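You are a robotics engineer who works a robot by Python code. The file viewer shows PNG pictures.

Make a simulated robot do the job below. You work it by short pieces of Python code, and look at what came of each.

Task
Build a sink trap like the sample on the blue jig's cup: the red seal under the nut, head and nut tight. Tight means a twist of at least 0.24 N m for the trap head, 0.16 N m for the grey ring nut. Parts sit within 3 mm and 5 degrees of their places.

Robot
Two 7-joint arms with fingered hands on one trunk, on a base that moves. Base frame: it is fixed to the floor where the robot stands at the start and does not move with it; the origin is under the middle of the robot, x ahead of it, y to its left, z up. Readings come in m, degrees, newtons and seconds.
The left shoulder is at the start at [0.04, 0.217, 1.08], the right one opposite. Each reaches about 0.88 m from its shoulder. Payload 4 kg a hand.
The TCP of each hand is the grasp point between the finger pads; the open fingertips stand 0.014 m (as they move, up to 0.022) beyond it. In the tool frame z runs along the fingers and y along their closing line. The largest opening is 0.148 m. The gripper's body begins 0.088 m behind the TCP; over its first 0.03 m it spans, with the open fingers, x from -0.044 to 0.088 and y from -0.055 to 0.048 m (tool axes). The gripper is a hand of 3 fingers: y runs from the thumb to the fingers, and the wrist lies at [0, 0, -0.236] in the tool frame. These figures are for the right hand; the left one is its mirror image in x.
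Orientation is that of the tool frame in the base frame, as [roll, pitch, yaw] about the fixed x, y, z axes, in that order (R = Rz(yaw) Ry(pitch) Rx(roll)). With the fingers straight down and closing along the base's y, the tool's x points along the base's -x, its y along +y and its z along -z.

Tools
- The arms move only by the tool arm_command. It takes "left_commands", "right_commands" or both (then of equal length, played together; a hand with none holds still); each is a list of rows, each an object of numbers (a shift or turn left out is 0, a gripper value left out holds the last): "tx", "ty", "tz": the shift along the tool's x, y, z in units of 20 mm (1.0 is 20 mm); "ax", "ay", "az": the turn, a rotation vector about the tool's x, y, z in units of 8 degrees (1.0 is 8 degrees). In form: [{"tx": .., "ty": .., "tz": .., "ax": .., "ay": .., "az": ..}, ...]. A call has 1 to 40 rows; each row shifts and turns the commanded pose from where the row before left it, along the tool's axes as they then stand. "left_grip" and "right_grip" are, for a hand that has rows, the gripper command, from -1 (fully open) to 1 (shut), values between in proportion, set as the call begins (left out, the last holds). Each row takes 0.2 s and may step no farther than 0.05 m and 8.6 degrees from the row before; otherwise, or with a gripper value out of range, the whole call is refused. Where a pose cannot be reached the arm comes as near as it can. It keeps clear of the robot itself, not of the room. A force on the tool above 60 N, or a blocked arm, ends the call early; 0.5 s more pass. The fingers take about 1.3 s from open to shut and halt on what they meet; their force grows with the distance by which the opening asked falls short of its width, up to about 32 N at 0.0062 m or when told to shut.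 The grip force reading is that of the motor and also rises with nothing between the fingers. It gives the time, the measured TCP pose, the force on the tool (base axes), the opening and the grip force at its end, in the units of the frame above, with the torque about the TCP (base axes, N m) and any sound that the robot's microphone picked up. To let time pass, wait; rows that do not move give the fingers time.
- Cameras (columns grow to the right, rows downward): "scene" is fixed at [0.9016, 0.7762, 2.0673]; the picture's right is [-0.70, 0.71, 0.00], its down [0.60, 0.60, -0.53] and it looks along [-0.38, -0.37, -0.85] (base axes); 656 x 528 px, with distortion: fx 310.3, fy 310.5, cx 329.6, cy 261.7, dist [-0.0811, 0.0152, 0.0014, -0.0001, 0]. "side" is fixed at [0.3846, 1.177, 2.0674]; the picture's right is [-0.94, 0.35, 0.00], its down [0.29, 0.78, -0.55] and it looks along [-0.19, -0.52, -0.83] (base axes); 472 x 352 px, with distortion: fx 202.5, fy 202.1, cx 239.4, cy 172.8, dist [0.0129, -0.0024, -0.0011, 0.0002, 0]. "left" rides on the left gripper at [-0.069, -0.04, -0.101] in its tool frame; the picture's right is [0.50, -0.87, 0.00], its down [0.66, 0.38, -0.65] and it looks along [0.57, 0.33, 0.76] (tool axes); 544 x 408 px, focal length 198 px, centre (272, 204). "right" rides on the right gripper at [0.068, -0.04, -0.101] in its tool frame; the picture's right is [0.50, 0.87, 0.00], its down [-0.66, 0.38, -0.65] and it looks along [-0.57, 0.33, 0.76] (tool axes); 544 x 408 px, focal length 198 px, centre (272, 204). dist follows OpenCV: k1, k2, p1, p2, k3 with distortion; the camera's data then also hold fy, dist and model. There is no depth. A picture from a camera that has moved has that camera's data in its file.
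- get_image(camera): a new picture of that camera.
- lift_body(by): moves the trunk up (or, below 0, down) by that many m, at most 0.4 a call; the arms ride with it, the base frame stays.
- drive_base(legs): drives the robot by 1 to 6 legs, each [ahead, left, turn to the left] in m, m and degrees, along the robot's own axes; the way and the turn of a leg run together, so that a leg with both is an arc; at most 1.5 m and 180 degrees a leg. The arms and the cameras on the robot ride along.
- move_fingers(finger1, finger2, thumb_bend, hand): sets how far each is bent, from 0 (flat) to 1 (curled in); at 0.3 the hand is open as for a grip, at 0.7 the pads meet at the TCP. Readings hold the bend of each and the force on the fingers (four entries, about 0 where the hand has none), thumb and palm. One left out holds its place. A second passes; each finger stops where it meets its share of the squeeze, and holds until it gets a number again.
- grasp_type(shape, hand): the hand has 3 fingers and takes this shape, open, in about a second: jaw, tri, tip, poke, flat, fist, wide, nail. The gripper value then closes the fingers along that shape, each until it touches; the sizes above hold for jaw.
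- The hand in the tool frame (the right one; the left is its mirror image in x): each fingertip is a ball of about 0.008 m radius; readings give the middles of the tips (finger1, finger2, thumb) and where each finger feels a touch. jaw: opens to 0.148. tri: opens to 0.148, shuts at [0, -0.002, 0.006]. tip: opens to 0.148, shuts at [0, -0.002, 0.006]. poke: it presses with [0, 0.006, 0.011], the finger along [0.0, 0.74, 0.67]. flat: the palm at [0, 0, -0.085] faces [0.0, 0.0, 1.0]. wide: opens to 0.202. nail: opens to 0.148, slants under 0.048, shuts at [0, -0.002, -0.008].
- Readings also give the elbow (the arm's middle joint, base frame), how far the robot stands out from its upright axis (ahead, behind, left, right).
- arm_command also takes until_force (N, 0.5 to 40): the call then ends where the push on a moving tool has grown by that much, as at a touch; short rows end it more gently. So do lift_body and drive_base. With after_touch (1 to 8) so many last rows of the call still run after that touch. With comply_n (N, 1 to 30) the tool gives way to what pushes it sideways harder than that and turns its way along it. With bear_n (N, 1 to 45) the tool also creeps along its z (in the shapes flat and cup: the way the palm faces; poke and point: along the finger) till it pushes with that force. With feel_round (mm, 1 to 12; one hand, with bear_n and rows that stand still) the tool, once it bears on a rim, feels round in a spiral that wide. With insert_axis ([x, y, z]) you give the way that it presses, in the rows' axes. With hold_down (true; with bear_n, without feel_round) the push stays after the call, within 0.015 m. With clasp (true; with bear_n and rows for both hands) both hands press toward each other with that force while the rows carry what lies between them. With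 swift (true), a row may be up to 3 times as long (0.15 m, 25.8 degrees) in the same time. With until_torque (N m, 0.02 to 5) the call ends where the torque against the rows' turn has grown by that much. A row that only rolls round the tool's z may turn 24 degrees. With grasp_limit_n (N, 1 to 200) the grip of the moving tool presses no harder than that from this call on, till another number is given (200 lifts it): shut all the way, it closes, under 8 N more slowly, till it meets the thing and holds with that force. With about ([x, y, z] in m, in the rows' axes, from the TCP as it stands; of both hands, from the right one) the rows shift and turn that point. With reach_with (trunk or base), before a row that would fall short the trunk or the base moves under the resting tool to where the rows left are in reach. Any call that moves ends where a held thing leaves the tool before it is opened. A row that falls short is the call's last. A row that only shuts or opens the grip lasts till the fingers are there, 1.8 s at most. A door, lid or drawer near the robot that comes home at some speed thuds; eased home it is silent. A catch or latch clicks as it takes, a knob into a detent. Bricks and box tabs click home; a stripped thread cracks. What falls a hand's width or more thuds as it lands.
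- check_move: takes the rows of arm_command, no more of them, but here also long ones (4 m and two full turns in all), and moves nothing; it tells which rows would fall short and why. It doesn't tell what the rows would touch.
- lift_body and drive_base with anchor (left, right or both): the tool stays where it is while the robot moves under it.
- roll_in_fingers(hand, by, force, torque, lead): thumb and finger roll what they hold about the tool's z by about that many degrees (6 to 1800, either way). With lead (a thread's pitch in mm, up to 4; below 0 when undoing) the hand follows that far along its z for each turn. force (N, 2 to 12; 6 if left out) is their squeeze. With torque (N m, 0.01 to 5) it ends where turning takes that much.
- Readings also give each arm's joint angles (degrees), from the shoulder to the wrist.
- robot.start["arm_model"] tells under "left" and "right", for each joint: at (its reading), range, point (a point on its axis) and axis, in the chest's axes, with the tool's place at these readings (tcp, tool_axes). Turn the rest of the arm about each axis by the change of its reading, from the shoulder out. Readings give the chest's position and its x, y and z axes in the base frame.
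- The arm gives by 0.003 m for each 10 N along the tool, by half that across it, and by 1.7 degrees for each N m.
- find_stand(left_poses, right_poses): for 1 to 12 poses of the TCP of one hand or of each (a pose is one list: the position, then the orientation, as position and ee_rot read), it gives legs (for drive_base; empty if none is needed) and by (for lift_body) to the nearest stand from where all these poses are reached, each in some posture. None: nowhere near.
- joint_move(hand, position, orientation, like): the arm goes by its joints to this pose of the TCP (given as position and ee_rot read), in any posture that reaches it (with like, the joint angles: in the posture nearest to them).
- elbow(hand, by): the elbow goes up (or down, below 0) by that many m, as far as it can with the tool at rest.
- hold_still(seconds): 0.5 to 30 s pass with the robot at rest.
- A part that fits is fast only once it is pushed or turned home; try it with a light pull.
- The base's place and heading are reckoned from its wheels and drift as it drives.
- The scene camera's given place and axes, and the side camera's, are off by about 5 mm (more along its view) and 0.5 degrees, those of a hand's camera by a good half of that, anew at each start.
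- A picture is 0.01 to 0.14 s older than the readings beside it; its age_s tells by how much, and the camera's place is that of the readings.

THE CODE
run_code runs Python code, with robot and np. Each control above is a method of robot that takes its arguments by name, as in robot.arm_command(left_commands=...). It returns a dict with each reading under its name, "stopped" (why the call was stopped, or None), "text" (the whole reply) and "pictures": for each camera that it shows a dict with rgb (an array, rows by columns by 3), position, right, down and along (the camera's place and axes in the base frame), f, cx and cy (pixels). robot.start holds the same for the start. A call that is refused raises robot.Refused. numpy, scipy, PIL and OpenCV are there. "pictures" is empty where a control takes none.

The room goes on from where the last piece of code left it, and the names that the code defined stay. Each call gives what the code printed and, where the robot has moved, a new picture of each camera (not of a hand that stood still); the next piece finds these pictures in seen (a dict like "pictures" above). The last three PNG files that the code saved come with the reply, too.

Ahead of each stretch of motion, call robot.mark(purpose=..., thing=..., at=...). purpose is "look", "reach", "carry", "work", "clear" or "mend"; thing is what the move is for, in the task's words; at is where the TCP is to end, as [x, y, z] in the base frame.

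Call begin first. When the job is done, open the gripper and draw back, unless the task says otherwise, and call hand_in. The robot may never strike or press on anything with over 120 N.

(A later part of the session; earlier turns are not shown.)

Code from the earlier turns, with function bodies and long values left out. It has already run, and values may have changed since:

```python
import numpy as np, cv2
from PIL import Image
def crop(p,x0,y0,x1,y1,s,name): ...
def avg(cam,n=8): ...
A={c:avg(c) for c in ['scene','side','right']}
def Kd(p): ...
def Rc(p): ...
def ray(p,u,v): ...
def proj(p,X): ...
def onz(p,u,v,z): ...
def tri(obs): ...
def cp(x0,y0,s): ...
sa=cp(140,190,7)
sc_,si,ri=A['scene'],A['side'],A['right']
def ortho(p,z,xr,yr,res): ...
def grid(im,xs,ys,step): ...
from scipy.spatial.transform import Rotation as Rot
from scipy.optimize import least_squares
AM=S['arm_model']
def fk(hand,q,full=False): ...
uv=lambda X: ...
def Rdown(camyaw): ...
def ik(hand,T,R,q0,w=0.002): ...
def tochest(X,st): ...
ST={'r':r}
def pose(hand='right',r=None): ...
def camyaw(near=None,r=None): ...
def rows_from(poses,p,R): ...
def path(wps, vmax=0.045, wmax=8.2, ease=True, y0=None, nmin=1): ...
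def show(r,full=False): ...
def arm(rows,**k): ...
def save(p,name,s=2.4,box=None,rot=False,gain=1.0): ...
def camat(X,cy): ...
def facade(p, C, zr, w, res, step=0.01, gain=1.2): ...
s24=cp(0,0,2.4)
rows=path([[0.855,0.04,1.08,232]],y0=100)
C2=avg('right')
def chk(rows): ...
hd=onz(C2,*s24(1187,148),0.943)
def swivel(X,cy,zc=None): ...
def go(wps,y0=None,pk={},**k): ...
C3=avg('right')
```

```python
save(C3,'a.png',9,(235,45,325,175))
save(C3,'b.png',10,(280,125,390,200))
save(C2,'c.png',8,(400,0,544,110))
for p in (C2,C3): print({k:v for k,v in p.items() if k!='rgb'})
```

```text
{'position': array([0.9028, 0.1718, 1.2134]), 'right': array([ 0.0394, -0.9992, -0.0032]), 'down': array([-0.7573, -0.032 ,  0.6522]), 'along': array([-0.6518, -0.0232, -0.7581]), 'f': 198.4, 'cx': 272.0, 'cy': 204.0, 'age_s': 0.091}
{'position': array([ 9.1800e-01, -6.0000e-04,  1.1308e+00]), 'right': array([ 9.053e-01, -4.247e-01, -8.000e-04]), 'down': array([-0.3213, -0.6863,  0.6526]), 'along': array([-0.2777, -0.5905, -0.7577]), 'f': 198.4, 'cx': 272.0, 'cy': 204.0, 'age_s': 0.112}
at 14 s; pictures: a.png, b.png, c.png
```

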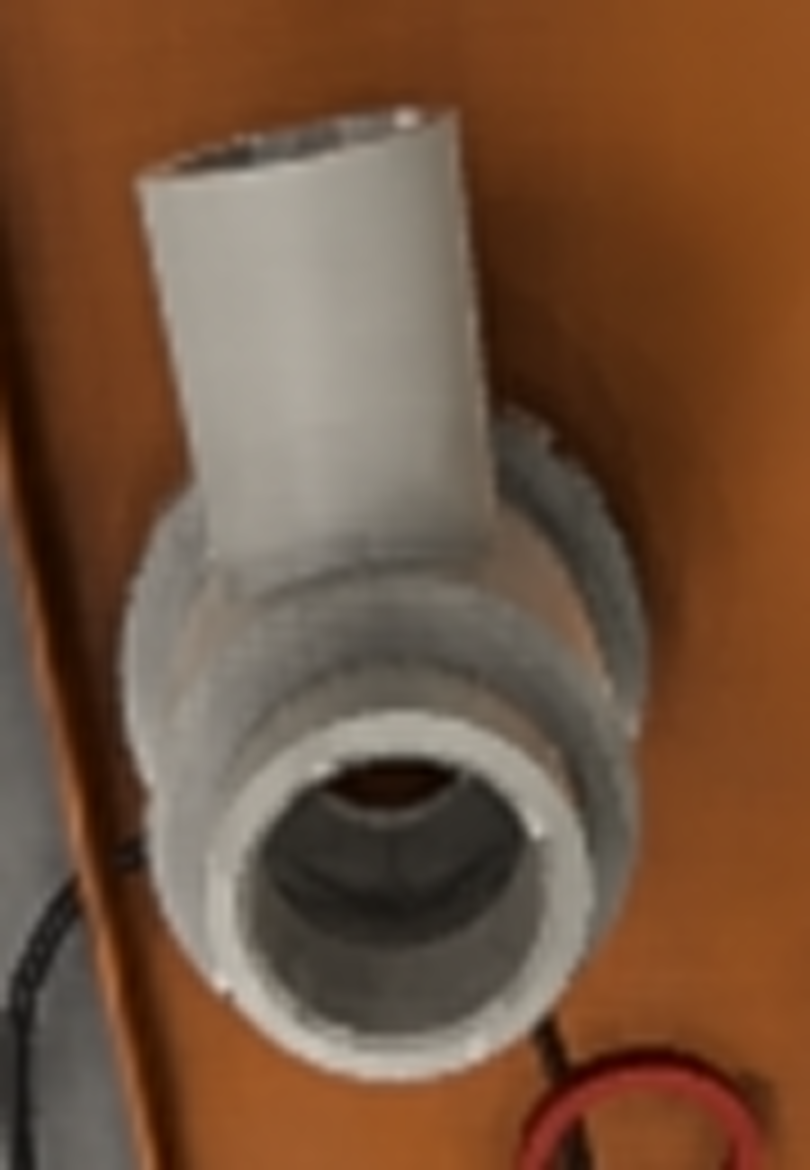

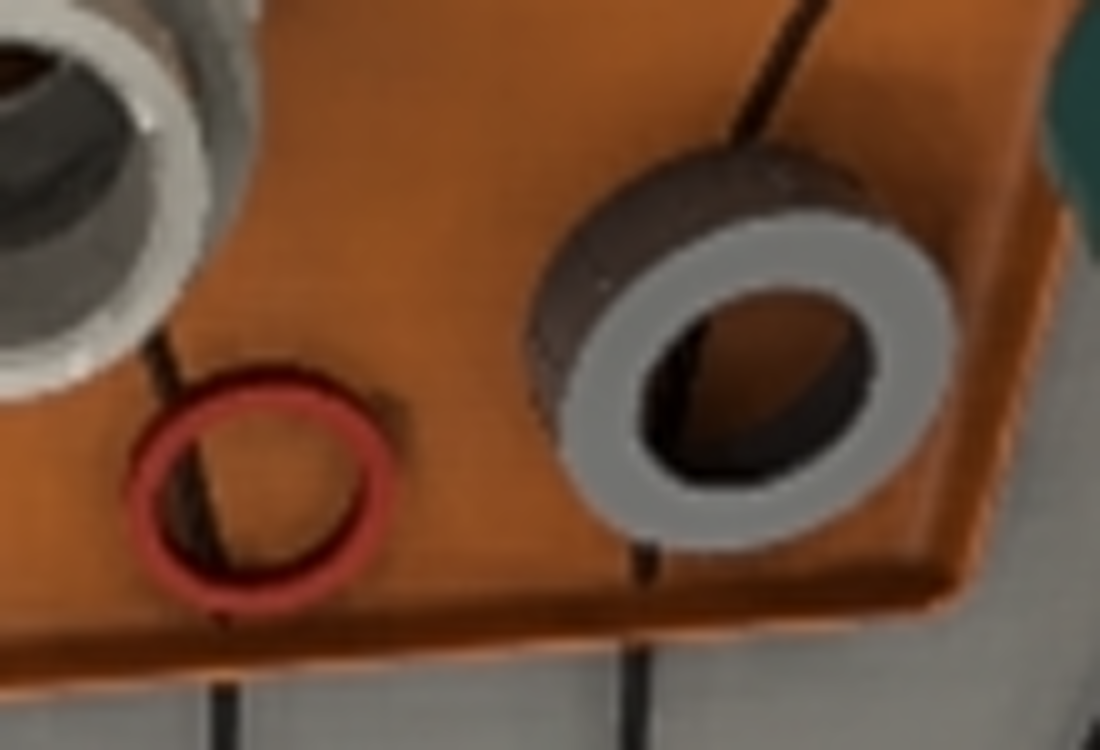

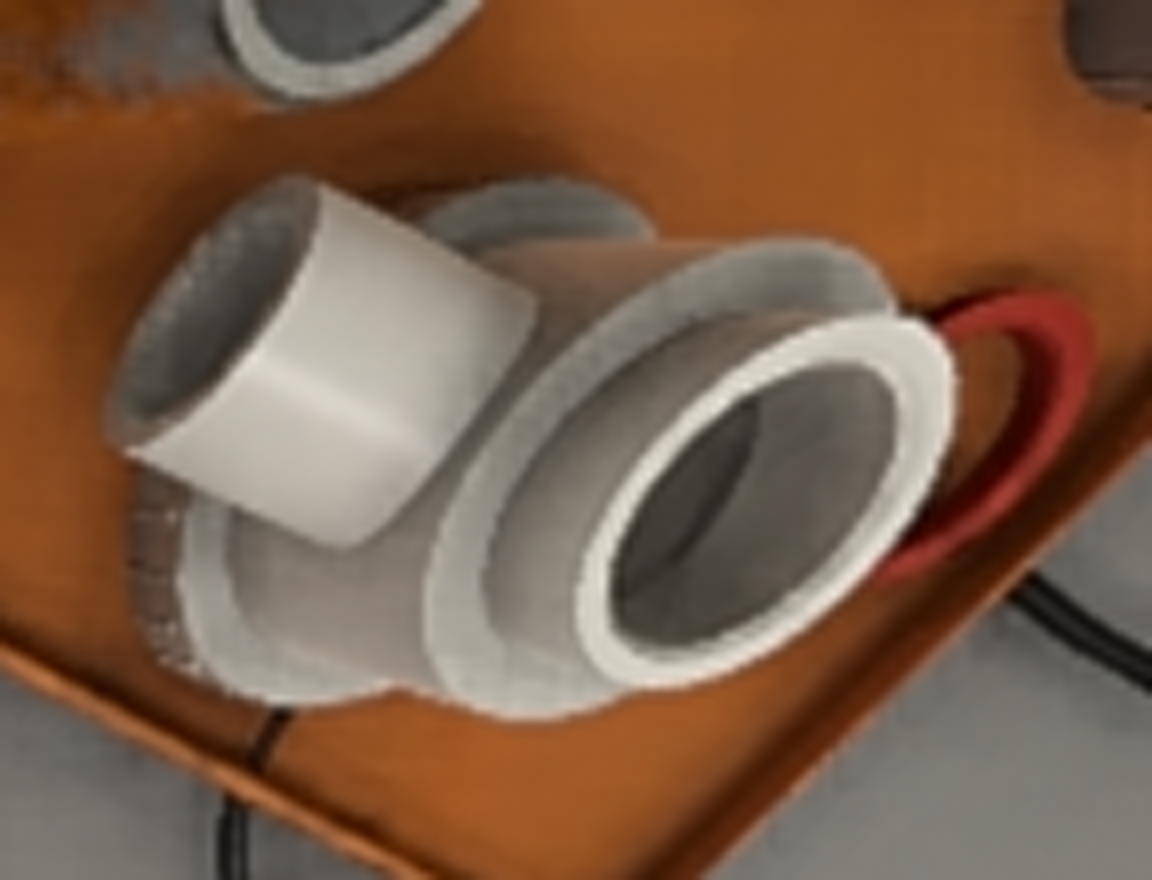

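```python
def pts(p,m,L): return [(p,)+m(u,v) for u,v in L]
def fitc(obs,x0,fix={}):
    names=['x','y','z','r'];free=[i for i,n in enumerate(names) if n not in fix]
    R_=[ray(*o) for o in obs]
    def full(x):
        y=np.array(x0,float)
        for n,v in fix.items(): y[names.index(n)]=v
        y[free]=x;return y
    def f(x):
        y=full(x);return [(np.linalg.norm((o+r*(y[2]-o[2])/r[2])[:2]-y[:2])-y[3])*1000 for o,r in R_]
    s=least_squares(f,np.array(x0,float)[free],x_scale=0.001)
    return full(s.x).round(4),round(float(np.sqrt(np.mean(s.fun**2))),2)
m3=cp(235,45,9);m3b=cp(280,125,10);m2=cp(400,0,8)
no=pts(C3,m3,[(400,708),(207,890),(395,1082),(594,900),(268,762),(540,765),(265,1030),(535,1028)])+pts(C2,m2,[(577,610),(660,688),(880,312),(957,385),(680,420),(830,620),(915,530),(770,350)])
ni=pts(C3,m3,[(400,757),(250,895),(395,1040),(545,900)])+pts(C2,m2,[(610,595),(670,646),(850,362),(897,420),(700,440),(800,592)])
sh=pts(C3,m3,[(400,572),(146,820),(637,800),(220,650),(570,640),(180,945),(610,910)])+pts(C2,m2,[(422,610),(530,720),(790,238),(885,285),(530,385),(650,280),(460,490)])
co=pts(C3,m3,[(121,670),(648,660),(170,510),(600,500),(135,770)])+pts(C2,m2,[(183,570),(300,705),(550,180),(645,225),(430,213),(215,670)])
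for n,o,x0 in (('neck o',no,[.885,-.07,.943,.02]),('neck i',ni,[.885,-.07,.943,.016]),('shoulder',sh,[.885,-.07,.92,.028]),('collar',co,[.885,-.07,.88,.035])):
    print(n,fitc(o,x0))
so=pts(C3,m3b,[(130,505),(270,378),(398,480),(250,616),(170,418),(355,575),(365,410),(160,582)])+pts(C2,m2,[(1030,292),(1095,350),(1050,470),(960,545),(950,320)])
sin_=pts(C3,m3b,[(161,505),(270,410),(364,480),(250,586)])+pts(C2,m2,[(1015,335),(1050,370),(1010,470),(930,535)])
print('seal o',fitc(so,[.88,-.17,.865,.02]));print('seal i',fitc(sin_,[.88,-.17,.865,.015]))
nuto=pts(C3,m3b,[(560,430),(700,552),(955,335),(820,209),(640,280),(880,470)])
nuti=pts(C3,m3b,[(640,415),(720,490),(877,360),(795,286)])
for z in (0.88,0.885):print('nut',fitc(nuto,[.95,-.17,.88,.026],{'z':z}),fitc(nuti,[.95,-.17,.88,.016],{'z':z}))
print('outlet',tri([(C3,*m3(138,180)),(C2,*m2(125,455))]),tri([(C3,*m3(298,145)),(C2,*m2(213,315))]))
print('tray corner',tri([(C3,*s24(614,469)),(C2,*s24(1139,289))]))
print('sq hole',tri([(C3,*s24(429,601)),(C2,*s24(1145,554))]))
```

```text
neck o (array([ 0.8867, -0.0833,  0.9362,  0.0222]), 0.49)
neck i (array([ 0.8863, -0.0839,  0.9336,  0.0168]), 0.43)
shoulder (array([ 0.8867, -0.0822,  0.9166,  0.0299]), 0.34)
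collar (array([ 0.8868, -0.0814,  0.8659,  0.0374]), 0.54)
seal o (array([ 0.8929, -0.1824,  0.8544,  0.022 ]), 0.71)
seal i (array([ 0.8924, -0.1847,  0.8507,  0.0167]), 0.56)
nut (array([ 0.9646, -0.1774,  0.88  ,  0.0267]), 0.6) (array([ 0.9652, -0.1779,  0.88  ,  0.0162]), 0.03)
nut (array([ 0.9637, -0.1738,  0.885 ,  0.0262]), 0.59) (array([ 0.9642, -0.1744,  0.885 ,  0.0159]), 0.03)
outlet (array([ 0.8879, -0.0125,  0.8947]), [0.0005, 0.0005]) (array([ 0.9052, -0.017 ,  0.8951]), [0.0003, 0.0003])
tray corner (array([ 0.8019, -0.1815,  0.8582]), [0.0012, 0.0012])
sq hole (array([ 0.6911, -0.1565,  0.9827]), [0.0228, 0.0228])
at 14 s; pictures: none, as the robot has not moved
```

```python
def ballpts(p,c,rad):
    d=c-p['position'];L=np.linalg.norm(d);d/=L
    a=np.cross(d,[0.3,0.5,0.8]);a/=np.linalg.norm(a);b=np.cross(d,a)
    t=np.linspace(0,2*np.pi,50);k=np.sqrt(1-(rad/L)**2)
    return proj(p,c-d*rad*rad/L+rad*k*(np.outer(np.cos(t),a)+np.outer(np.sin(t),b)))
def circ(c,rad,R=np.eye(3)):
    t=np.linspace(0,2*np.pi,90);return np.array(c)+rad*(np.outer(np.cos(t),R[:,0])+np.outer(np.sin(t),R[:,1]))
def over(p,curves,box,s,name=None,gain=1.0):
    im=cv2.resize(p['rgb'][box[1]:box[3],box[0]:box[2]],None,fx=s,fy=s,interpolation=cv2.INTER_CUBIC)
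    im=np.clip(im*gain,0,255).astype(np.uint8).copy()
    cols=[(255,0,0),(0,255,0),(0,120,255),(255,255,0),(255,0,255),(0,255,255)]
    for i,c in enumerate(curves):
        q=((c-np.array(box[:2])+.5)*s-.5)
        cv2.polylines(im,[np.round(q*16).astype(np.int32)],False,cols[i%6],1,cv2.LINE_AA,4)
    if name: Image.fromarray(im).save(name)
    return im
r3=ST['r'];p,R=pose()
tips=[p+R@np.array(t) for t in r3['right_fingertips']]
cv_=[ballpts(C3,t,0.008) for t in tips]
Image.fromarray(np.hstack([over(C3,cv_,(80,100,170,230),6,gain=1.4),over(C3,cv_,(375,100,465,230),6,gain=1.4),over(C3,cv_,(250,230,295,360),6,gain=1.4)])).save('a.png')
print(R.T@(C3['position']-p),R.T@Rc(C3))
```

```text
[ 0.06841593 -0.03987493 -0.10293056] [[ 4.99493141e-01 -6.56178511e-01 -5.65608314e-01]
 [ 8.66282238e-01  3.77900185e-01  3.26736713e-01]
 [-7.11948047e-04 -6.53260555e-01  7.57130890e-01]]
at 14 s; pictures: a.png
```

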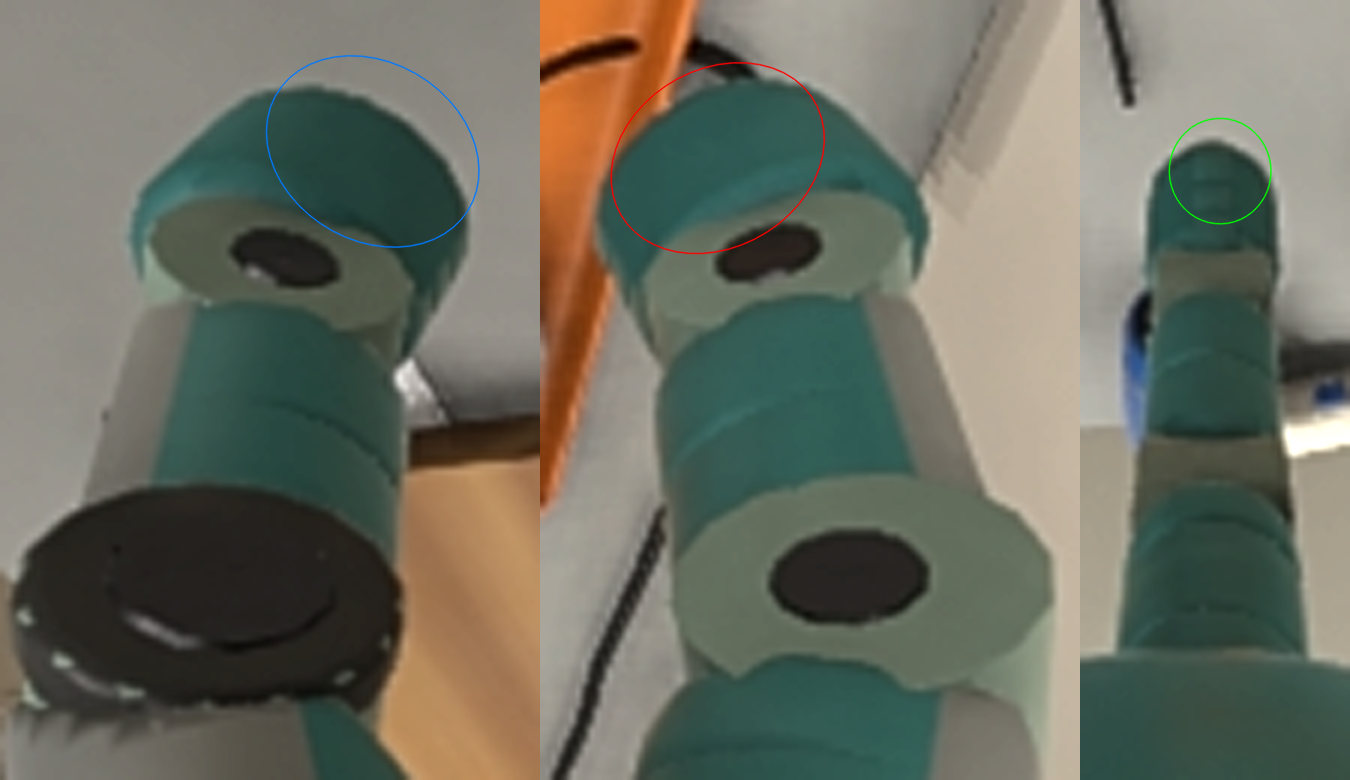

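```python
gv=lambda w:float(1-2*w/0.148)
robot.mark(purpose='reach',thing='trap head',at=[0.8866,-0.0825,0.938])
go([[0.8866,-0.0825,0.962,245]],y0=245,pk=dict(vmax=0.02),right_grip=gv(0.066))
r4=ST['r'];print(r4['right_fingertips'],r4['right_bend'])
C4=avg('right')
p,R=pose()
tips=[p+R@np.array(t) for t in r4['right_fingertips']]
over(C4,[ballpts(C4,t,0.008) for t in tips]+[proj(C4,circ([.8867,-.0833,.9362],.0222)),proj(C4,circ([.8867,-.0822,.9166],.0299))],(160,60,400,280),5,'a.png',1.2);
```

```text
time=15.1; stopped=None; position=[0.8857, -0.0825, 0.9611]; ee_rot=[-179.9, 0.0, 34.8]; force=[0.2, -0.5, -0.7]; ft_torque=[0.0, 0.02, 0.01]; grip_width=0.0717; gripper_force=0.2; finger forces=[0.2, 0.0, 0.1, 0.0, 0.0, 0.0]; joint angles=[95.5, 113.2, -90.6, 90.1, -130.6, 115.7, -146.5]; chest position=[0.3082, 0.3458, 1.1892]
  >> ["right joints allow a turn about the tool's z of: [340.0, -30.0]"]
[[0.0361, 0.0211, 0.0055], [-0.036, 0.021, 0.0059], [0.0003, -0.0464, 0.0058]] [0.51, 0.51, 0.5]
at 15 s; pictures: scene, right, side, a.png
```

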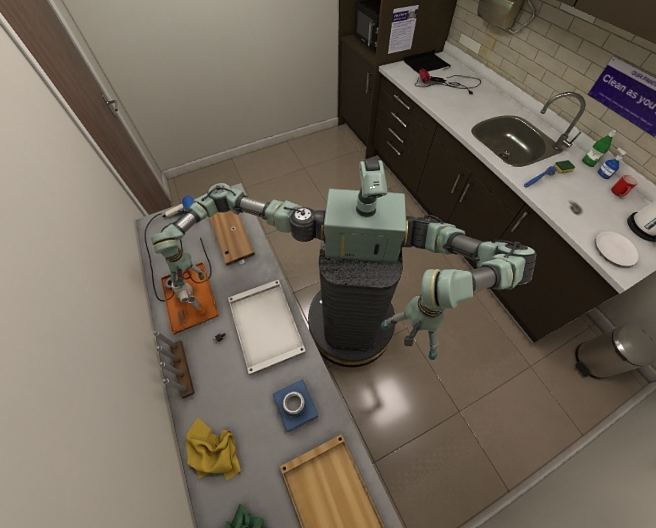

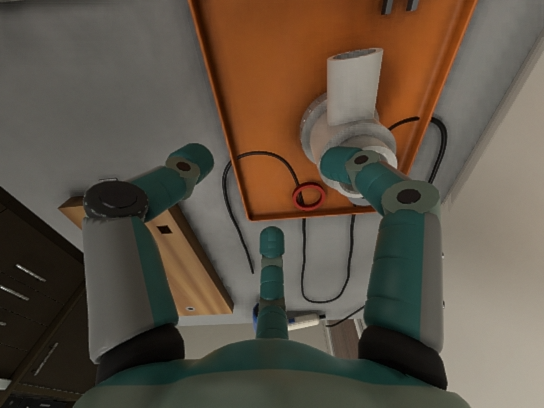

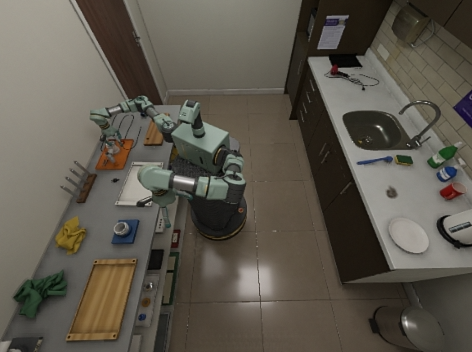

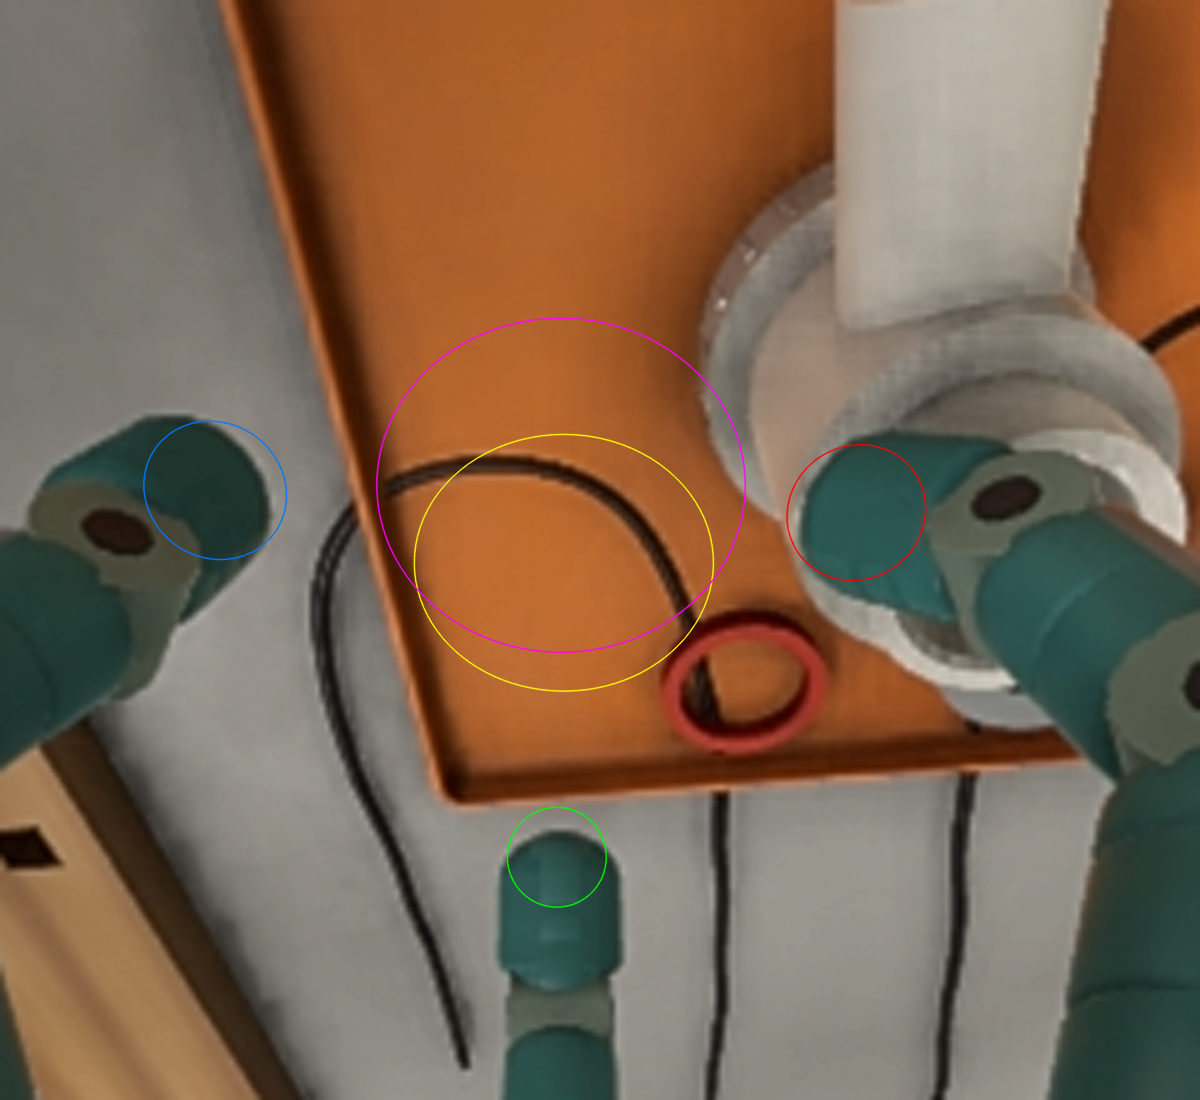

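```python
A2={c:avg(c,4) for c in ['scene','side']}
C4b=avg('right')
print(np.abs(C4b['rgb'].astype(float)-C4['rgb']).max())
save(C4b,'a.png',7,(290,40,430,215),gain=1.2)
Image.fromarray(np.hstack([over(A['scene'],[],(155,255,230,340),8),over(A2['scene'],[],(155,255,230,340),8)])).save('b.png')
Image.fromarray(np.hstack([over(A['side'],[],(90,125,145,180),10,gain=1.4),over(A2['side'],[],(90,125,145,180),10,gain=1.4)])).save('c.png')
```

```text
4.0
at 15 s; pictures: a.png, b.png, c.png
```

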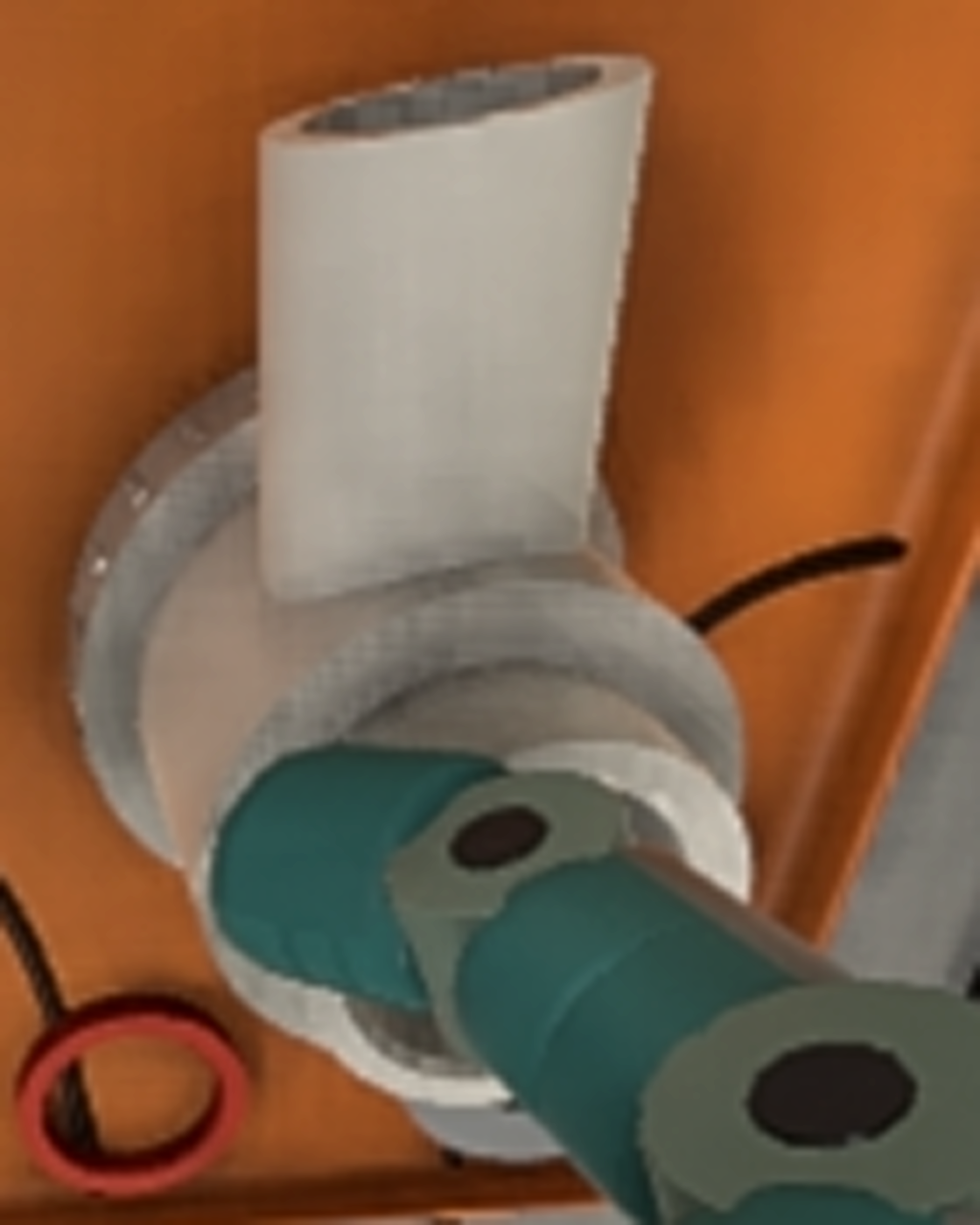

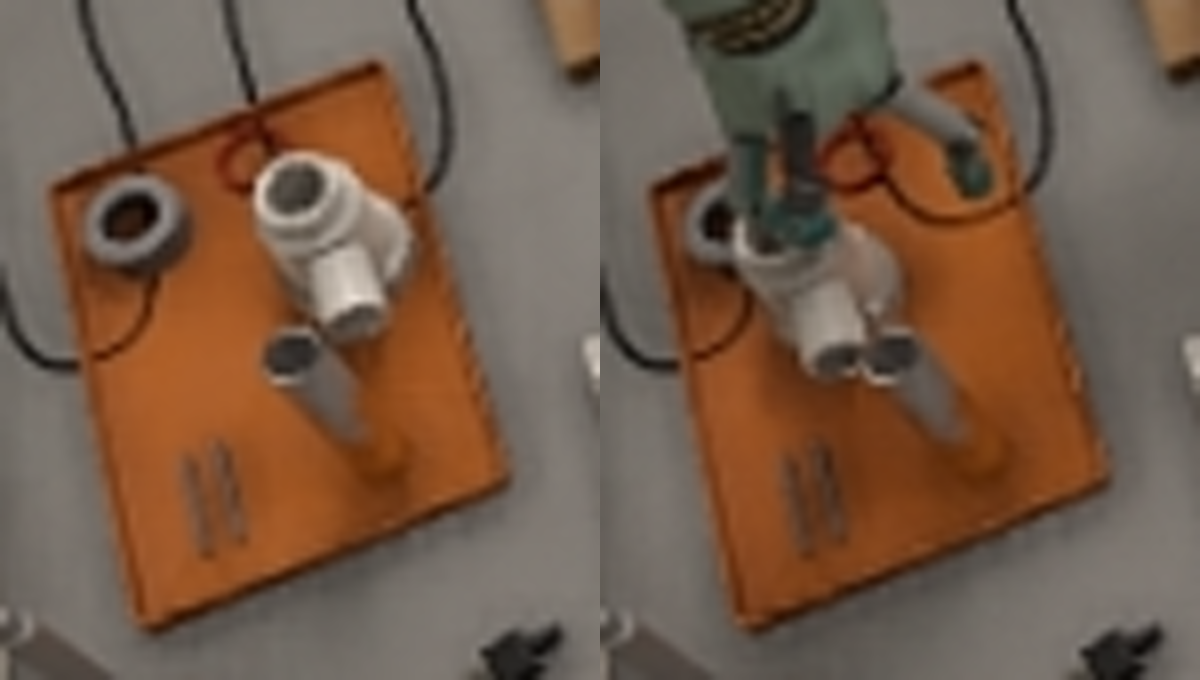

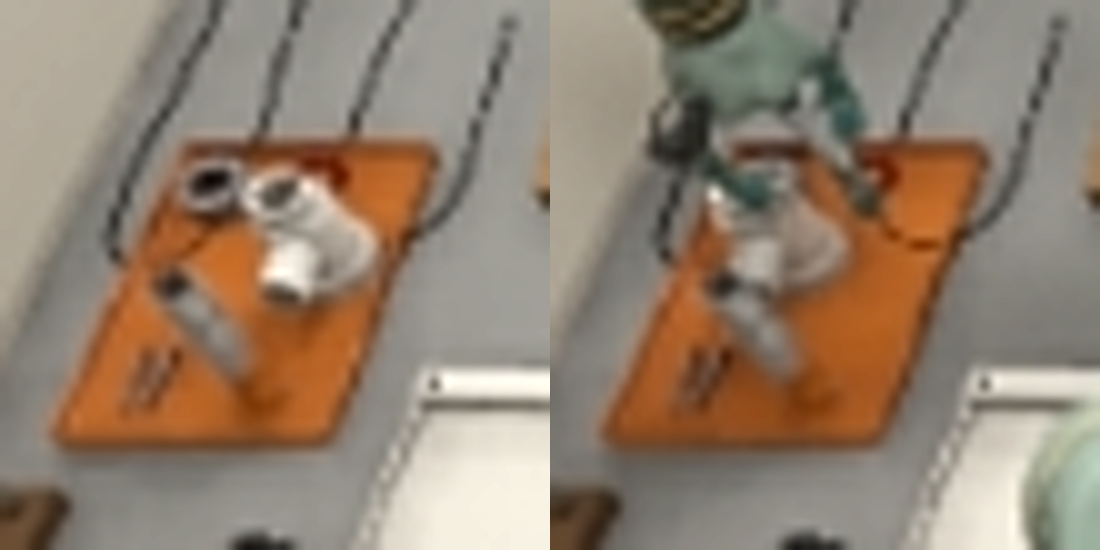

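```python
m4=cp(290,40,7)
sh4=pts(C4b,m4,[(520,580),(400,615),(300,690),(650,600),(735,715),(200,900),(260,1015)])
no4=pts(C4b,m4,[(620,740),(700,765),(750,870),(450,1105),(360,1080)])
co4=pts(C4b,m4,[(255,415),(150,510),(80,680),(105,790),(180,870),(620,530)])
print(fitc(sh4,[.94,-.08,.9166,.03],{'z':.9166}),fitc(sh4,[.94,-.08,.9166,.0299],{'r':.0299}))
print(fitc(no4,[.94,-.08,.9362,.0222],{'z':.9362}),fitc(no4,[.94,-.08,.9362,.0222],{'r':.0222}))
print(fitc(co4,[.94,-.08,.866,.0374],{'z':.866}))
print('outlet',onz(C4b,*m4(455,103),0.895))
m4a=cp(160,60,5)
so4=pts(C4b,m4,[(20,1110),(140,1008),(248,1080),(120,1195),(60,1035),(215,1160)])
print('seal',fitc(so+so4,[.89,-.18,.855,.022]))
print('tray corner',tri([(C3,*s24(614,469)),(C2,*s24(1139,289)),(C4,*m4a(445,802))]))
print(np.round(tips,4))
print('pipe',onz(C2,*s24(1066,0),0.977))
```

```text
(array([ 0.9488, -0.1117,  0.9166,  0.0304]), 0.37) (array([0.9099, 0.017 , 1.0626, 0.0299]), 0.0)
(array([ 0.9486, -0.1116,  0.9362,  0.0226]), 0.13) (array([0.9145, 0.0104, 1.0626, 0.0222]), 0.0)
(array([ 0.9484, -0.1098,  0.866 ,  0.0378]), 0.16)
outlet [ 0.9663227  -0.04440689  0.895     ]
seal (array([ 0.8933, -0.1818,  0.8558,  0.0219]), 0.9)
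tray corner (array([ 0.802 , -0.1818,  0.8587]), [0.001, 0.0016, 0.0011])
[[ 0.9274 -0.0792  0.9556]
 [ 0.8681 -0.1203  0.9552]
 [ 0.8595 -0.0442  0.9554]]
pipe [0.92955536 0.03055441 0.977     ]
at 15 s; pictures: none, as the robot has not moved
```

```python
robot.mark(purpose='reach',thing='trap head',at=[0.9486,-0.111,0.933])
go([[0.915,-0.095,0.969,245],[0.9486,-0.111,0.959,245]],y0=245,pk=dict(vmax=0.02))
r5=ST['r'];print(r5['right_fingertips'],r5['right_bend'])
C5=avg('right')
p,R=pose()
tips=[p+R@np.array(t) for t in r5['right_fingertips']]
over(C5,[ballpts(C5,t,0.008) for t in tips]+[proj(C5,circ([.9486,-.1116,.9362],.0224)),proj(C5,circ([.9488,-.1117,.9166],.0302))],(160,60,400,280),5,'a.png',1.2);
```

```text
time=16.6; stopped=None; position=[0.9487, -0.1109, 0.9592]; ee_rot=[179.9, 0.0, 35.4]; force=[-0.4, 0.6, 0.5]; ft_torque=[0.0, 0.0, -0.01]; grip_width=0.0661; gripper_force=0.0; finger forces=[0.0, 0.1, 0.0, 0.1, 0.0, 0.0]; joint angles=[92.8, 103.5, -89.3, 69.2, -129.2, 113.2, -156.8]; chest position=[0.308, 0.3465, 1.1862]
  >> ["right joints allow a turn about the tool's z of: [340.0, -10.0]"]
[[0.0347, 0.0212, 0.0058], [-0.0345, 0.0209, 0.0069], [0.0004, -0.041, 0.0052]] [0.52, 0.52, 0.52]
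at 17 s; pictures: scene, right, side, a.png
```

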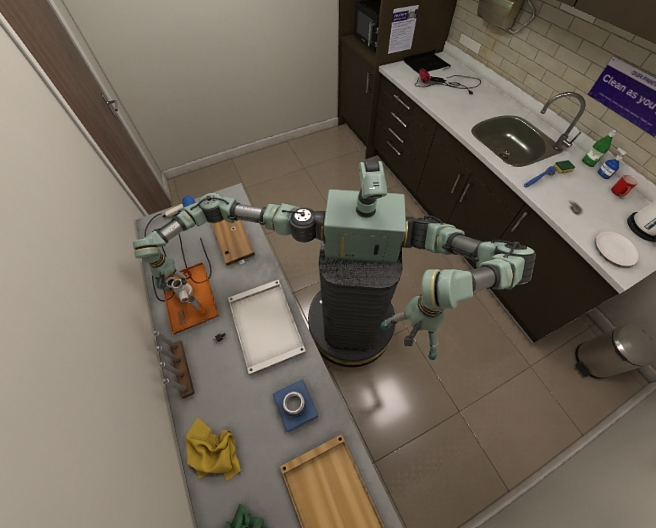

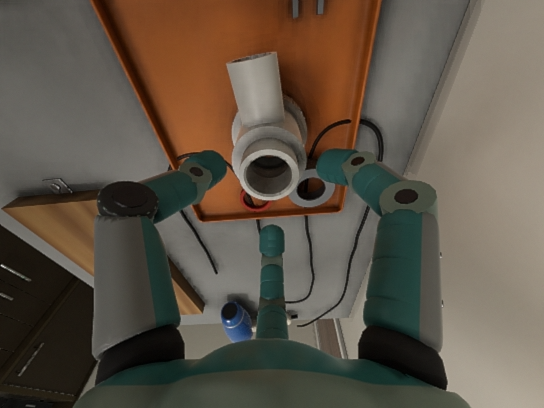

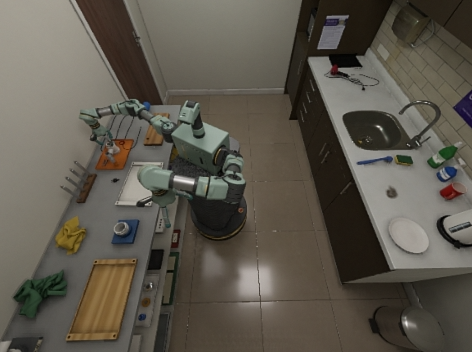

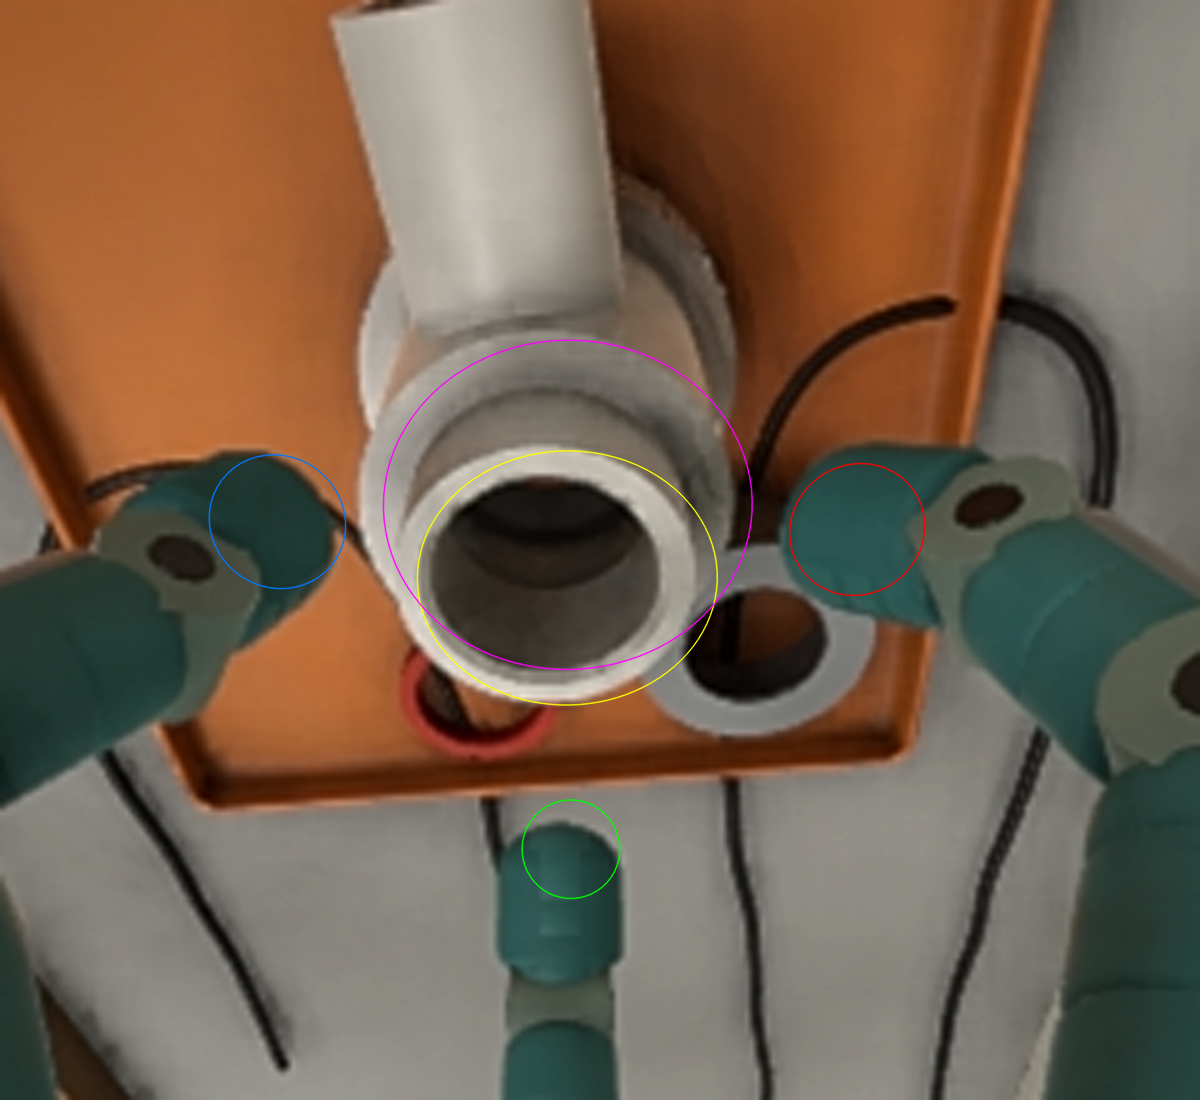

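```python
m5=cp(160,60,5)
for nm,P_,o in (('C2',C2,s24(1139,289)),('C3',C3,s24(614,469)),('C4',C4,m5(445,802)),('C5',C5,m5(203,807))):
    print(nm,'corner',onz(P_,*o,0.8587).round(4))
for nm,P_,o in (('C3',C3,s24(904,446)),('C5',C5,m5(908,755))):
    print(nm,'corner2',onz(P_,*o,0.8587).round(4))
for nm,P_,o in (('C3',C3,s24(939,259)),('C4',C4,m4(907,548)),('C5',C5,m5(955,307))):
    print(nm,'cord end',onz(P_,*o,0.85).round(4))
no5=pts(C5,m5,[(399,575),(547,446),(696,570),(547,700),(440,485),(655,485),(440,660),(655,660)])
sh5=pts(C5,m5,[(361,495),(547,331),(731,495),(415,380),(680,380)])
print(fitc(no5,[.94,-.1,.9362,.0222],{'z':.9362}),fitc(sh5,[.94,-.1,.9166,.03],{'z':.9166}))
print(fitc(no5+no4,[.94,-.1,.9362,.0222]),fitc(sh5+sh4,[.94,-.1,.9166,.03]))
nuto5=pts(C5,m5,[(745,735),(875,635),(680,718),(835,705),(760,546)])
nuti5=pts(C5,m5,[(745,701),(829,635),(765,587),(686,660)])
print(fitc(nuto5+nuto,[.965,-.178,.88,.026]),fitc(nuti5+nuti,[.965,-.178,.88,.016]))
for P_,r_ in ((C3,r3),(C4,r4),(C5,r5)):
    p,R=pose('right',r_);print((R.T@(P_['position']-p)).round(4),Rot.from_matrix(R.T@Rc(P_)).as_euler('xyz',degrees=True).round(2))
```

```text
C2 corner [ 0.8031 -0.18    0.8587]
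C3 corner [ 0.801  -0.182   0.8587]
C4 corner [ 0.8017 -0.1833  0.8587]
C5 corner [ 0.8006 -0.1824  0.8587]
C3 corner2 [ 0.9939 -0.2499  0.8587]
C5 corner2 [ 0.9922 -0.2478  0.8587]
C3 cord end [ 1.028  -0.1343  0.85  ]
C4 cord end [ 1.0293 -0.135   0.85  ]
C5 cord end [ 1.0277 -0.1336  0.85  ]
(array([ 0.9463, -0.1097,  0.9362,  0.0222]), 0.08) (array([ 0.9463, -0.1091,  0.9166,  0.0302]), 0.14)
(array([ 0.9475, -0.1074,  0.9407,  0.0216]), 0.4) (array([ 0.9476, -0.1066,  0.9235,  0.029 ]), 0.47)
(array([ 0.9659, -0.1822,  0.8736,  0.0275]), 0.59) (array([ 0.9662, -0.1819,  0.8743,  0.0166]), 0.07)
[ 0.0684 -0.0399 -0.1029] [-4.079e+01  4.000e-02  6.003e+01]
[ 0.0696 -0.039  -0.1014] [-4.081e+01  1.000e-02  5.997e+01]
[ 0.0703 -0.0416 -0.1026] [-40.84   0.11  59.92]
at 17 s; pictures: none, as the robot has not moved
```

```python
go([[0.947,-0.1097,0.9335,245]],y0=245,pk=dict(vmax=0.012),until_force=4)
r6=arm([{}],right_grip=1,grasp_limit_n=24)
print(r6['text'])
C6=avg('right')
p,R=pose()
tips=[p+R@np.array(t) for t in r6['right_fingertips']]
over(C6,[ballpts(C6,t,0.008) for t in tips],(160,60,400,280),5,'a.png',1.2);
```

```text
time=18.2; stopped=None; position=[0.9472, -0.1089, 0.933]; ee_rot=[179.6, 0.1, 34.8]; force=[-0.6, 0.0, -0.5]; ft_torque=[0.0, 0.01, 0.02]; grip_width=0.0661; gripper_force=0.0; finger forces=[0.0, 0.1, 0.0, 0.0, 0.0, 0.0]; joint angles=[93.8, 103.6, -95.3, 69.6, -124.5, 106.7, -152.7]; chest position=[0.3078, 0.3465, 1.1862]
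  >> ["right joints allow a turn about the tool's z of: [340.0, -20.0]"]
time=20.4; stopped=None; position=[0.9476, -0.1078, 0.9354]; ee_rot=[179.6, -0.2, 34.8]; force=[0.8, -2.5, 4.4]; ft_torque=[-0.05, -0.04, 0.03]; grip_width=0.0479; gripper_force=10.1; finger forces=[6.7, 6.7, 0.1, 0.1, 4.2, 0.1]; joint angles=[93.8, 103.6, -95.0, 69.7, -124.7, 106.8, -152.6]; chest position=[0.3083, 0.3467, 1.1859]
  >> ["right joints allow a turn about the tool's z of: [340.0, -20.0]"]
time: 20.4
left_position: [0.5363, 0.7352, 1.2603]
left_ee_rot: [-179.9, -0.1, -139.9]
left_force: [-0.2, 0.1, 0.5]
left_mean force: [-0.01, 0.03, 0.08]
left_ft_torque: [-0.05, -0.02, 0.0]
left_grip_width: 0.1479
left_gripper_force: 0.1
left_shape: jaw
left_bend: [0.3, 0.3, 0.3]
left_finger forces: [0.0, 0.1, 0.0, 0.0, 0.0, 0.1]
left_fingertips: [[-0.0708, 0.0407, 0.0063], [0.0709, 0.0414, 0.0059], [0.0002, -0.0823, 0.0065]]
left_joint angles: [132.1, 30.5, -95.1, 90.8, -102.1, 133.3, -75.3]
left_elbow: [0.2815, 0.8177, 1.4073]
right_position: [0.9476, -0.1078, 0.9354]
right_ee_rot: [179.6, -0.2, 34.8]
right_force: [0.8, -2.5, 4.4]
right_mean force: [0.63, -0.61, 1.75]
right_ft_torque: [-0.05, -0.04, 0.03]
right_grip_width: 0.0479
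right_gripper_force: 10.1
right_shape: jaw
right_bend: [0.58, 0.61, 0.56]
right_finger forces: [6.7, 6.7, 0.1, 0.1, 4.2, 0.1]
right_fingertips: [[0.027, 0.0164, 0.0047], [-0.0221, 0.0134, 0.0056], [-0.0001, -0.0316, 0.0051]]
right_touch: [[0.026, 0.0146, 0.0131], [-0.0218, 0.0118, 0.0135], [0.0017, -0.0274, 0.0071]]
right_joint angles: [93.8, 103.6, -95.0, 69.7, -124.7, 106.8, -152.6]
right_elbow: [0.664, -0.1058, 1.1831]
right joints allow a turn about the tool's z of: [340.0, -20.0]
trunk travel left (down, up): [-0.358, 0.147]
robot x, y, heading: [0.3064, 0.3493, 40.3]
stands out: [0.522, 0.276, 0.443, 0.816]
chest position: [0.3083, 0.3467, 1.1859]
chest axes: [[0.7657, 0.6432, -0.0022], [-0.6432, 0.7657, 0.0015], [0.0027, 0.0003, 1.0]]
at 20 s; pictures: scene, right, side, a.png
```

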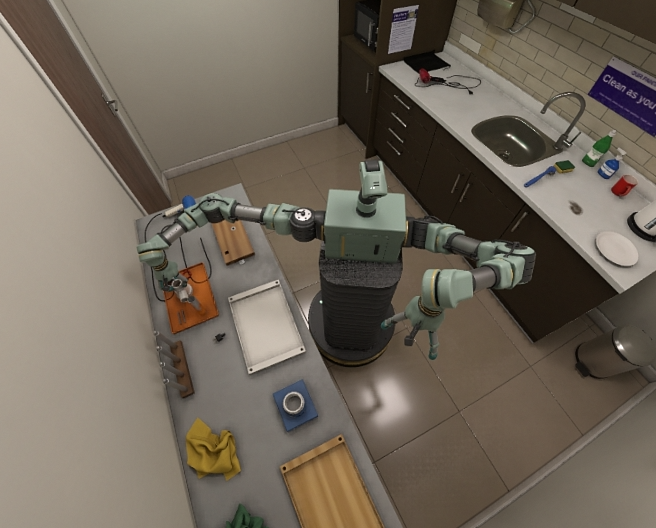

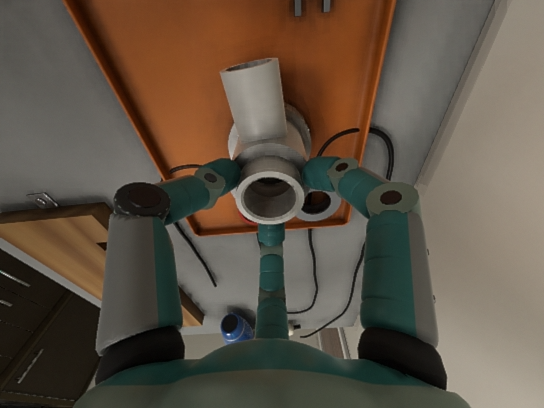

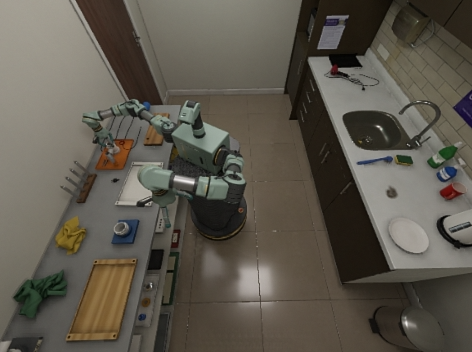

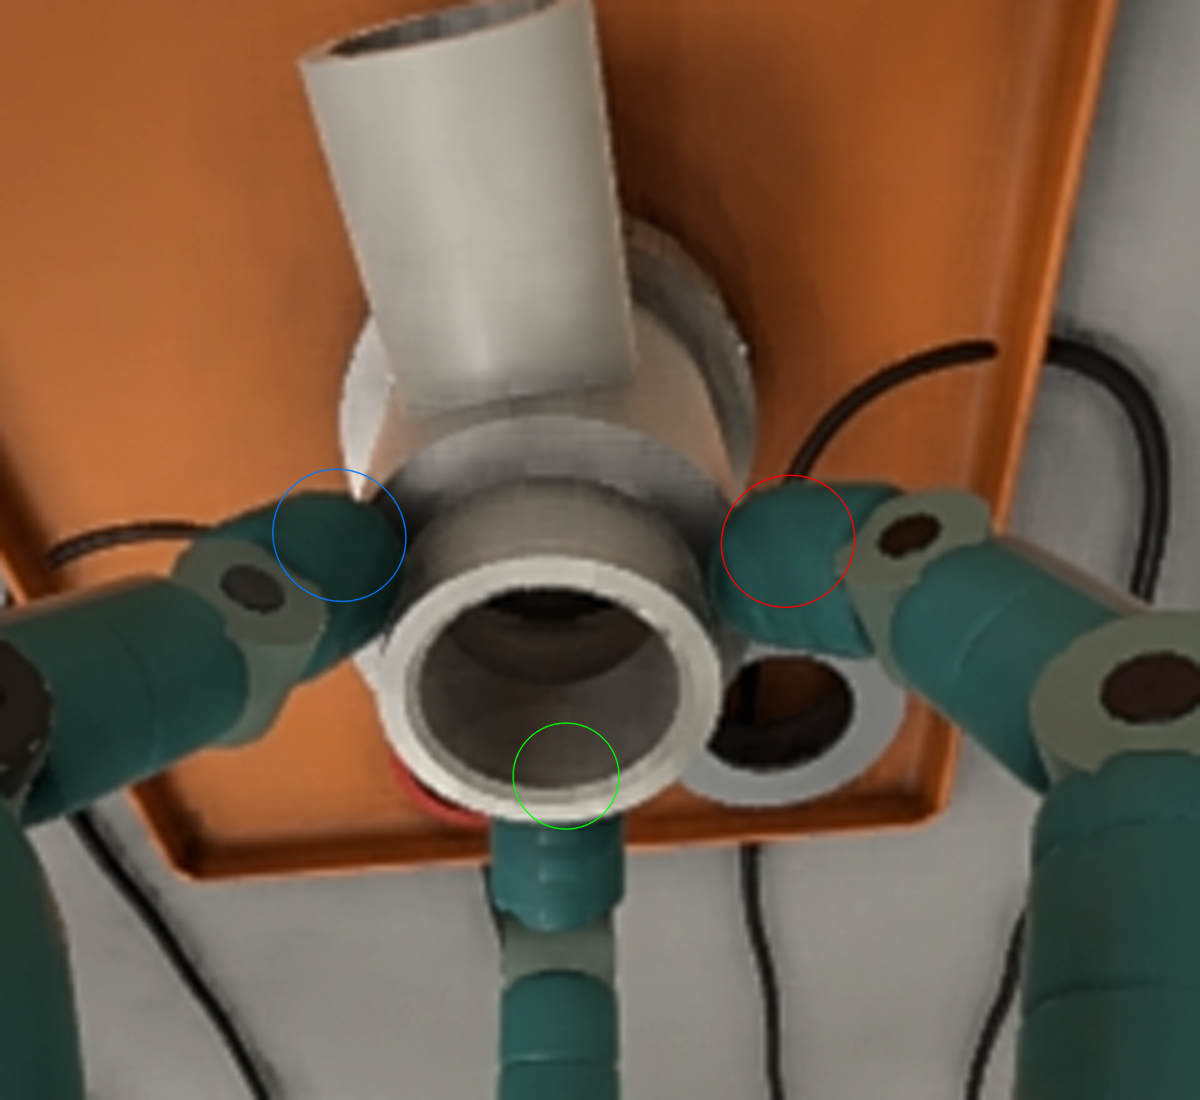

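```python
rr=robot.get_image(camera='right');print({k:v for k,v in rr.items() if k.startswith('right')})
cup=np.array([0.898,0.5885,0.937])
opts={'front':[[0.945,-0.109,0.975,245],[0.90,-0.085,1.02,248],[0.835,0.02,1.035,258],[0.815,0.25,1.04,280],[0.832,0.525,1.045,305]],
'front2':[[0.945,-0.109,0.975,245],[0.90,-0.085,1.01,248],[0.83,0.03,1.01,258],[0.83,0.25,1.02,275],[0.832,0.525,1.045,300]],
'over':[[0.947,-0.108,1.0,245],[0.945,-0.08,1.08,246],[0.93,0.04,1.095,255],[0.88,0.28,1.075,278],[0.832,0.525,1.045,300]],
'over2':[[0.947,-0.108,1.0,240],[0.95,-0.08,1.08,235],[0.95,0.04,1.095,245],[0.91,0.28,1.075,270],[0.832,0.525,1.045,295]]}
for k,w in opts.items(): 
    rows=path(w,y0=245,vmax=0.04);print(k,len(rows),chk(rows))
for q in swivel([0.898,0.5885,1.0],305):print(q)
```

```text
{}
front 20 every row is in reach
front2 20 every row is in reach
over 21 every row is in reach
over2 21 every row is in reach
[100, 26, -101, 66, -113, 106, 221]
at 20 s; pictures: scene, side
```

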